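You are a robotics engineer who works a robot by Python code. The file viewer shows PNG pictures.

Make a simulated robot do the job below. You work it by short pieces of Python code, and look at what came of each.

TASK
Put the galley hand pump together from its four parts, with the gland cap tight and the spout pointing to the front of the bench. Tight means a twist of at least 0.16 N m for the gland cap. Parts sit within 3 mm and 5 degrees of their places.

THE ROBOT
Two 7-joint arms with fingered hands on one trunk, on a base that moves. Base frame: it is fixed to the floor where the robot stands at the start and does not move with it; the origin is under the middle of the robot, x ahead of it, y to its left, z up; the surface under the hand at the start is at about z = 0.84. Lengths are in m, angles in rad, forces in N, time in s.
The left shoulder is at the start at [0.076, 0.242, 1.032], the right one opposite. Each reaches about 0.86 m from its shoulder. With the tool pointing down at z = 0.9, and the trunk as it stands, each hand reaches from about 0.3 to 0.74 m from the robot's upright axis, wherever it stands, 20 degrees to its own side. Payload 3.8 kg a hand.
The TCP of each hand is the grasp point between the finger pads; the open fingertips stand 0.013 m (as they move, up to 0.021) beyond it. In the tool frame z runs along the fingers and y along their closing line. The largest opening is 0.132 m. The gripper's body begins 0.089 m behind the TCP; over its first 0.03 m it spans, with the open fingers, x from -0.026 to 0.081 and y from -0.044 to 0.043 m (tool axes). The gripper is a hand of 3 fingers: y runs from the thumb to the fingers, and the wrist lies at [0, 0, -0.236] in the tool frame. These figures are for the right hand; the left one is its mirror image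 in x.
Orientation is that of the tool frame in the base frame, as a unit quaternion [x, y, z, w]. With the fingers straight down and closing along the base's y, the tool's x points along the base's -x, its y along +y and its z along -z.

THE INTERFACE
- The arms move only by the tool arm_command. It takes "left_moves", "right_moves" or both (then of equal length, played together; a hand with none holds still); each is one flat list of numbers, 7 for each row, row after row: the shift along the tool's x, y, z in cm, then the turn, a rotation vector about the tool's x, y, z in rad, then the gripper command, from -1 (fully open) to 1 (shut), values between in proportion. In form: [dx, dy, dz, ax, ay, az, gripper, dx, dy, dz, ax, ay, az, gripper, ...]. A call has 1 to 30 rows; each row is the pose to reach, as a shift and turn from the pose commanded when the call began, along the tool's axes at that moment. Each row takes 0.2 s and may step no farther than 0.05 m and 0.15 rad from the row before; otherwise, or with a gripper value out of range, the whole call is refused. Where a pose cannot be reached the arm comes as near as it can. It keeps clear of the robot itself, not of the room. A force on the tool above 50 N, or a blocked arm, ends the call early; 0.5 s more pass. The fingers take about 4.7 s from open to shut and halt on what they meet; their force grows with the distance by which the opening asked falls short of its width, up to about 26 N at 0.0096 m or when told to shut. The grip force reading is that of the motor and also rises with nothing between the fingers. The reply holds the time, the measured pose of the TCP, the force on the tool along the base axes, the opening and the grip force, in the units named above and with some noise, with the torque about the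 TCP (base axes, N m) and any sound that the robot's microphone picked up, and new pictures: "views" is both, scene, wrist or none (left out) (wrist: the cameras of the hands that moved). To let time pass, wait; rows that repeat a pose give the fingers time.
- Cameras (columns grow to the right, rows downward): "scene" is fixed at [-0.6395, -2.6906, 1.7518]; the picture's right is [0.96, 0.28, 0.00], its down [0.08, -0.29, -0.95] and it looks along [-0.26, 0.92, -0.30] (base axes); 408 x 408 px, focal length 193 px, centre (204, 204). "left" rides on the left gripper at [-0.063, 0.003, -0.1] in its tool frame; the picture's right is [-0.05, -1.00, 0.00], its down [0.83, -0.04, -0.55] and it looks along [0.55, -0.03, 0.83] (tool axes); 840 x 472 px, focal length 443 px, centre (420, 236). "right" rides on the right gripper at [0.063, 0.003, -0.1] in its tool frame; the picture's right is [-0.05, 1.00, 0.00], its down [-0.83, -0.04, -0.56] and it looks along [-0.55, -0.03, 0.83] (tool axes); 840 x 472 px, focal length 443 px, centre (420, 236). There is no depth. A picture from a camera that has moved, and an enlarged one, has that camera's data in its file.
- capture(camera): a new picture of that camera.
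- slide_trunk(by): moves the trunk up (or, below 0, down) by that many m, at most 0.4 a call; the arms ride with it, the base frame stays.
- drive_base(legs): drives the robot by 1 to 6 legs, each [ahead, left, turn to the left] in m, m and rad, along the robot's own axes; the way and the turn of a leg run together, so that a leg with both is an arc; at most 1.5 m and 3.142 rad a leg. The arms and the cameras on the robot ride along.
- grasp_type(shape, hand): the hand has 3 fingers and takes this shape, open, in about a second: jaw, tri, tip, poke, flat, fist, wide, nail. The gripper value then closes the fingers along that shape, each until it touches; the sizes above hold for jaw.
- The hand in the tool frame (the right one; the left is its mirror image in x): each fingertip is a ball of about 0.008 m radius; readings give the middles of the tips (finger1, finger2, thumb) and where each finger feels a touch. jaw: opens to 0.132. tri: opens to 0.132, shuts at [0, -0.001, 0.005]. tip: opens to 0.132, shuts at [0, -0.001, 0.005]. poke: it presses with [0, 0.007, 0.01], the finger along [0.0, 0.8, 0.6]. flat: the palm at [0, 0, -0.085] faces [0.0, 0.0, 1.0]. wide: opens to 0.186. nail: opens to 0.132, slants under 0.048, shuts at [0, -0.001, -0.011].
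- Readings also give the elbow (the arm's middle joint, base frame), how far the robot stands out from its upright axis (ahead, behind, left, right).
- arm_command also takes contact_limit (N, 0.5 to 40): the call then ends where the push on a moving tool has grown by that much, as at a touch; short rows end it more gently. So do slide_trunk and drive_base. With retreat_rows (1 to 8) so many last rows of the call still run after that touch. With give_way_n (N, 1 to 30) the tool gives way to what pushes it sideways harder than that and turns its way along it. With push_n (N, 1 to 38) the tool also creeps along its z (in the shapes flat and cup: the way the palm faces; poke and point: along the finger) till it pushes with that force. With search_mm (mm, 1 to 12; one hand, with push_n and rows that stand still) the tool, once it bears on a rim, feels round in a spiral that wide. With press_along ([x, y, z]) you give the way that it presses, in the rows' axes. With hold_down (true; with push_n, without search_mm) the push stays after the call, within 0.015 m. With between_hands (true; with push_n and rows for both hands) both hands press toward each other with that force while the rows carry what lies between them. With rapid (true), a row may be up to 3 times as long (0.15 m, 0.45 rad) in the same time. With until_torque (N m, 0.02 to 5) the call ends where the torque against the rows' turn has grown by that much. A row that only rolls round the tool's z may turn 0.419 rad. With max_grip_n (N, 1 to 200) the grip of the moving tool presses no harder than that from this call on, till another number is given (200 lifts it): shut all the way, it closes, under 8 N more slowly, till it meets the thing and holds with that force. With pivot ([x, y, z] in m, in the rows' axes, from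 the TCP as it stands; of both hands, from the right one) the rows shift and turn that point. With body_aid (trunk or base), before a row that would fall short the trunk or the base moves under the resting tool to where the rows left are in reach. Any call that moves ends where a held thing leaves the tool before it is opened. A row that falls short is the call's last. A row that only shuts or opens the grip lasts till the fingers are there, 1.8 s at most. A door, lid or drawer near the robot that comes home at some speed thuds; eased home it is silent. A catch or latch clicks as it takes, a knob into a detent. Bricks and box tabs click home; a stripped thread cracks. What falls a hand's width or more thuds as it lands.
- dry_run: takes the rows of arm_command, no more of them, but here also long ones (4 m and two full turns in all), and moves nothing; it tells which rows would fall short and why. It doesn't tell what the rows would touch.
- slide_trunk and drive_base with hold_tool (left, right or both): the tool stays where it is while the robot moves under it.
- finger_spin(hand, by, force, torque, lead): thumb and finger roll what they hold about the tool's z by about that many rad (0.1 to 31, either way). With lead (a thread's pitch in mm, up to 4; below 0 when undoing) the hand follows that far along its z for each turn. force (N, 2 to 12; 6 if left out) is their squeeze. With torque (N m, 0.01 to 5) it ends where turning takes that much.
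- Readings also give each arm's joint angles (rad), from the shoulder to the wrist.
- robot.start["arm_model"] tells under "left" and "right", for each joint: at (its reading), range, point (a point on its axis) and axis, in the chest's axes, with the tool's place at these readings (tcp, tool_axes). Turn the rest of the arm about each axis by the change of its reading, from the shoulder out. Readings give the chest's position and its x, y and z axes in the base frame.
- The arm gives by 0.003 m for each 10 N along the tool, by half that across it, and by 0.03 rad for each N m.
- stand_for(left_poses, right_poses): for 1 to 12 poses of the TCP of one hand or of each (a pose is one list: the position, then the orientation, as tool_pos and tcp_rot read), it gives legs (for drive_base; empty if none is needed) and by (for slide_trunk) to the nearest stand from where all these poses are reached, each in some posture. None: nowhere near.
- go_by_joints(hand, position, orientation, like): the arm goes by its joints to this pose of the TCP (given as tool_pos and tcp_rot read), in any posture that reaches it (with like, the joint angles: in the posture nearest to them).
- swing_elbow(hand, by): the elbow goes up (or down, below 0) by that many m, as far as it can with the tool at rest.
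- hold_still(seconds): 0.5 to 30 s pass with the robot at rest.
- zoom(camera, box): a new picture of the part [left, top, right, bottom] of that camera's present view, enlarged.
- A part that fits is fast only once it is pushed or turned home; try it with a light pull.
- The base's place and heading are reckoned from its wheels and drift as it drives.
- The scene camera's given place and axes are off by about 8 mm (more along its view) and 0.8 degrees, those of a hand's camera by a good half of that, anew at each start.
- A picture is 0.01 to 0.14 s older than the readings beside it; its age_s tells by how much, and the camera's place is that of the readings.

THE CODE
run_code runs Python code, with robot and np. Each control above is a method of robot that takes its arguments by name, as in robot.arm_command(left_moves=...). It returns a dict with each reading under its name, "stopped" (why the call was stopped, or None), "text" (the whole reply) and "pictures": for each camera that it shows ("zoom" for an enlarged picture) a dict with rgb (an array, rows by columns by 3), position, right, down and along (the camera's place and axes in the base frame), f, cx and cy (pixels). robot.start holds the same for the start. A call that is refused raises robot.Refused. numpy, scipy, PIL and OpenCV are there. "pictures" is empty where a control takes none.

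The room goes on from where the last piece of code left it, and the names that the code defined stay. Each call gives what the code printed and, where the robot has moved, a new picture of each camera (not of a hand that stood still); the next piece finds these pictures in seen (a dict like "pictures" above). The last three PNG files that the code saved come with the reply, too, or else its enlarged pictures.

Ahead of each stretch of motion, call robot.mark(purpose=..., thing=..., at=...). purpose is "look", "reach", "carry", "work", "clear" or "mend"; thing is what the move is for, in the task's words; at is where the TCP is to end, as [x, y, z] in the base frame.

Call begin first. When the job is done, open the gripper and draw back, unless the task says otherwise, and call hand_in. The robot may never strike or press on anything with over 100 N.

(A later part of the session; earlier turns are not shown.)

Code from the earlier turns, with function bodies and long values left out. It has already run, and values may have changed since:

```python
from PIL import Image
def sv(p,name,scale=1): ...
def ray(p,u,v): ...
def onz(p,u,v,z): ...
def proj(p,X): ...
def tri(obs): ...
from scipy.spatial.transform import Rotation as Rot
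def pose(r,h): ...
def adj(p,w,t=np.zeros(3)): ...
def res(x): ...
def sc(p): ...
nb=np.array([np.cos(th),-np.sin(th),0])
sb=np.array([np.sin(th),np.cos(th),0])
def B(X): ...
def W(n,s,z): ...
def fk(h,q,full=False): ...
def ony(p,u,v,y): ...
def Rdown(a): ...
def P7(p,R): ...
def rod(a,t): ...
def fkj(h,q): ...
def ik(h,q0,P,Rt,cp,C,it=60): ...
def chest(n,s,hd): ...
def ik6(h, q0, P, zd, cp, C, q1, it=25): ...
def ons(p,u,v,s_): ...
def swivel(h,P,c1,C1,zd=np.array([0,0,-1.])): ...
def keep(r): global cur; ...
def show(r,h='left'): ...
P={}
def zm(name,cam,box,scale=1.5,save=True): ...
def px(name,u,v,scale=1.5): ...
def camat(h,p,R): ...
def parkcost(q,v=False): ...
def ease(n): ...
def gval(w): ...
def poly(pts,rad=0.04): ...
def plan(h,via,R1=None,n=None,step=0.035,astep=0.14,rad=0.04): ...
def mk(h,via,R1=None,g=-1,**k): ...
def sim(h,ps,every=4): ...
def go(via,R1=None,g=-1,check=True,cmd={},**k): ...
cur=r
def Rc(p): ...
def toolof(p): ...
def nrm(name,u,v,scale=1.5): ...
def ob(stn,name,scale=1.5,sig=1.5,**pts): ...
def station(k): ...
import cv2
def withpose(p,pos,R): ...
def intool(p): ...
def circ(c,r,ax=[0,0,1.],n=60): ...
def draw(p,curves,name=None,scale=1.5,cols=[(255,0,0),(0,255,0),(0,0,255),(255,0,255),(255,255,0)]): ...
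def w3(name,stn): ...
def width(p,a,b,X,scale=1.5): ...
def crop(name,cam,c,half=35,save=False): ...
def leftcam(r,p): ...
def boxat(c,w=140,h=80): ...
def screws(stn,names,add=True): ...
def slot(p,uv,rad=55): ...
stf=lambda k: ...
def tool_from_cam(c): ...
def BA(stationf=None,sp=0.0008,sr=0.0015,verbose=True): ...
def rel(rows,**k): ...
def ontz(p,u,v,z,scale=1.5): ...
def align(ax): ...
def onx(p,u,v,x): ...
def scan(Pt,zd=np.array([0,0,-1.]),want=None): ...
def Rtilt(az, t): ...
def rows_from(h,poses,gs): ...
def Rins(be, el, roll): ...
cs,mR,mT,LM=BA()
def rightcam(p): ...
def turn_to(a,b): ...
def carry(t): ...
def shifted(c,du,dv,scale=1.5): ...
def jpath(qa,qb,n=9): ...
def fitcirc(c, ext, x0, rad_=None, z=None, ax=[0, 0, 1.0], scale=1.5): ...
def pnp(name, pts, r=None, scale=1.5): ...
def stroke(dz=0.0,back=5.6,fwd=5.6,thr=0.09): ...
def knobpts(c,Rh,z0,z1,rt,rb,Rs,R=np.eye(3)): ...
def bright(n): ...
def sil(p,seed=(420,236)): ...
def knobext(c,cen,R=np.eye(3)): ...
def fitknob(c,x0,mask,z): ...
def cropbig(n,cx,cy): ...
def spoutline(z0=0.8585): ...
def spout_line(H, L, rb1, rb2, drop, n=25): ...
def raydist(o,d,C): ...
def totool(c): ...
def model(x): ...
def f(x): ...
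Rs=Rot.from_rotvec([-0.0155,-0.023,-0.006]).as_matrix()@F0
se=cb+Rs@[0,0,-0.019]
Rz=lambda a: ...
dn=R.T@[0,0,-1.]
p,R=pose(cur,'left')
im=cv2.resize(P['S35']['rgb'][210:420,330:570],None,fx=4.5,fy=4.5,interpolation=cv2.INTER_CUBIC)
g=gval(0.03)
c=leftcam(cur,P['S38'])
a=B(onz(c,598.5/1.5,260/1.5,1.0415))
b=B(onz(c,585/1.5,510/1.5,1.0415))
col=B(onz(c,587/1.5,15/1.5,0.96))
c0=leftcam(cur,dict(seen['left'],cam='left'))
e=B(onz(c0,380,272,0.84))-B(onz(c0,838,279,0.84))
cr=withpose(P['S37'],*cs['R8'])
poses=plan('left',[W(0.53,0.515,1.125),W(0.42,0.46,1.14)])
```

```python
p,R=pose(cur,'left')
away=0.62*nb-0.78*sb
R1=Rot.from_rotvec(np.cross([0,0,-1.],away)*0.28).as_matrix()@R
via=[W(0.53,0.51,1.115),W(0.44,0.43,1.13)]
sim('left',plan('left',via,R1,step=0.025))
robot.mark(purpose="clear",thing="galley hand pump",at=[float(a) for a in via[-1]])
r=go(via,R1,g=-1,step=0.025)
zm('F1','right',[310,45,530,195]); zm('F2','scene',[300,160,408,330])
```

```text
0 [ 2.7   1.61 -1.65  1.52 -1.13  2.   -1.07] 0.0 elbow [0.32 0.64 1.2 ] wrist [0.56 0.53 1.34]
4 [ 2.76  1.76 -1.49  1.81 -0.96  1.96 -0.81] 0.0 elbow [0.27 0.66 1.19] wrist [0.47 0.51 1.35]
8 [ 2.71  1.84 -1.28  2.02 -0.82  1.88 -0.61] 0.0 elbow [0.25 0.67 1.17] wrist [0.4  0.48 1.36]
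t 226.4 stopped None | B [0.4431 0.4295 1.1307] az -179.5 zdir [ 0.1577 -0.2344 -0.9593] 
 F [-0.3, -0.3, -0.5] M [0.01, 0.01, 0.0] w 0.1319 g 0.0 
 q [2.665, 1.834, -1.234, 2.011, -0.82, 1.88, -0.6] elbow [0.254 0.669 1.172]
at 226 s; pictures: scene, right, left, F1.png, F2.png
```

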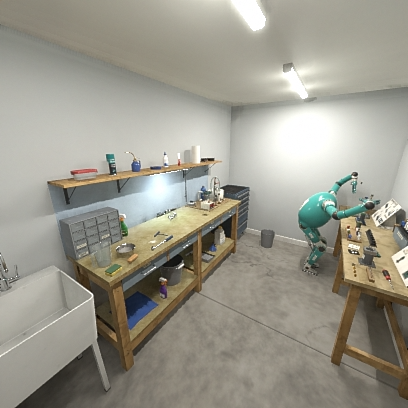

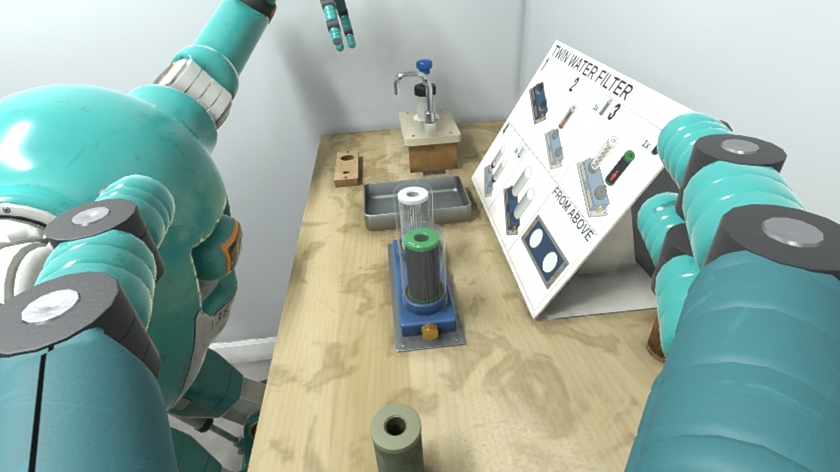

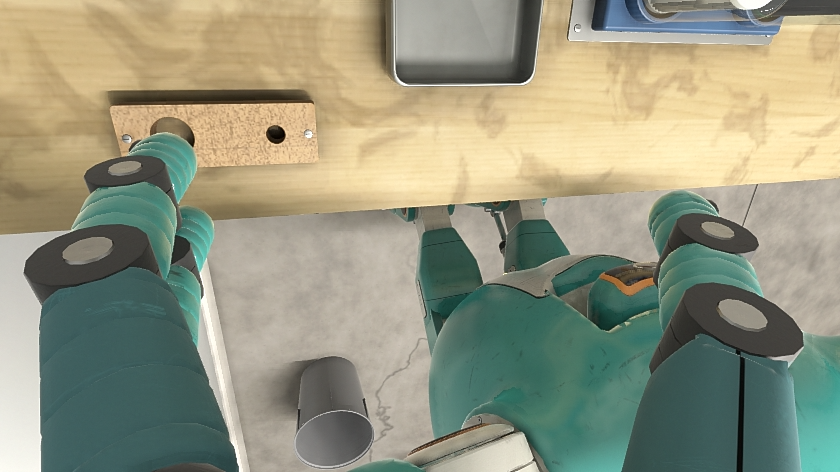

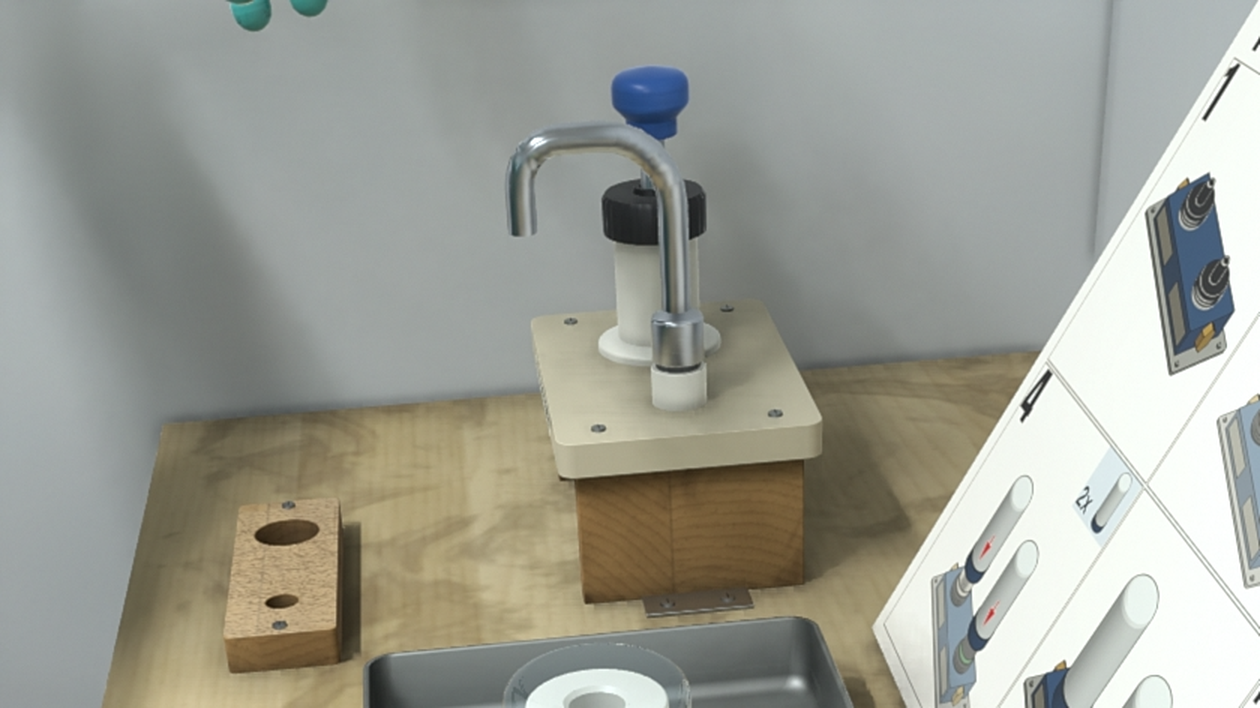

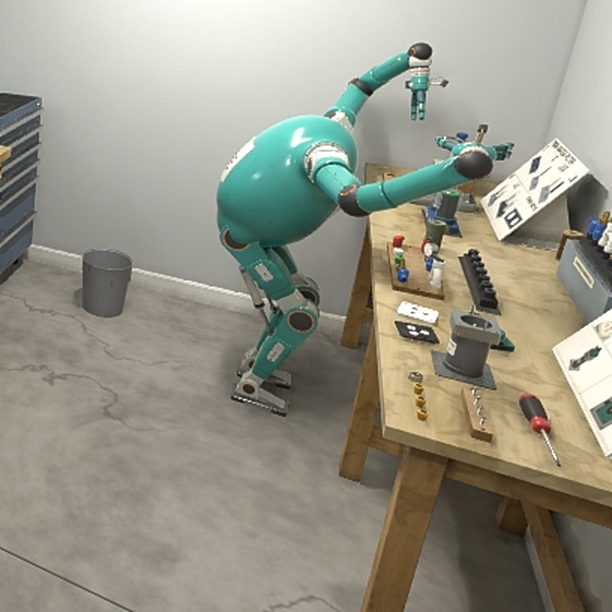

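Request:
hand_in()

```text
Handed in.
```

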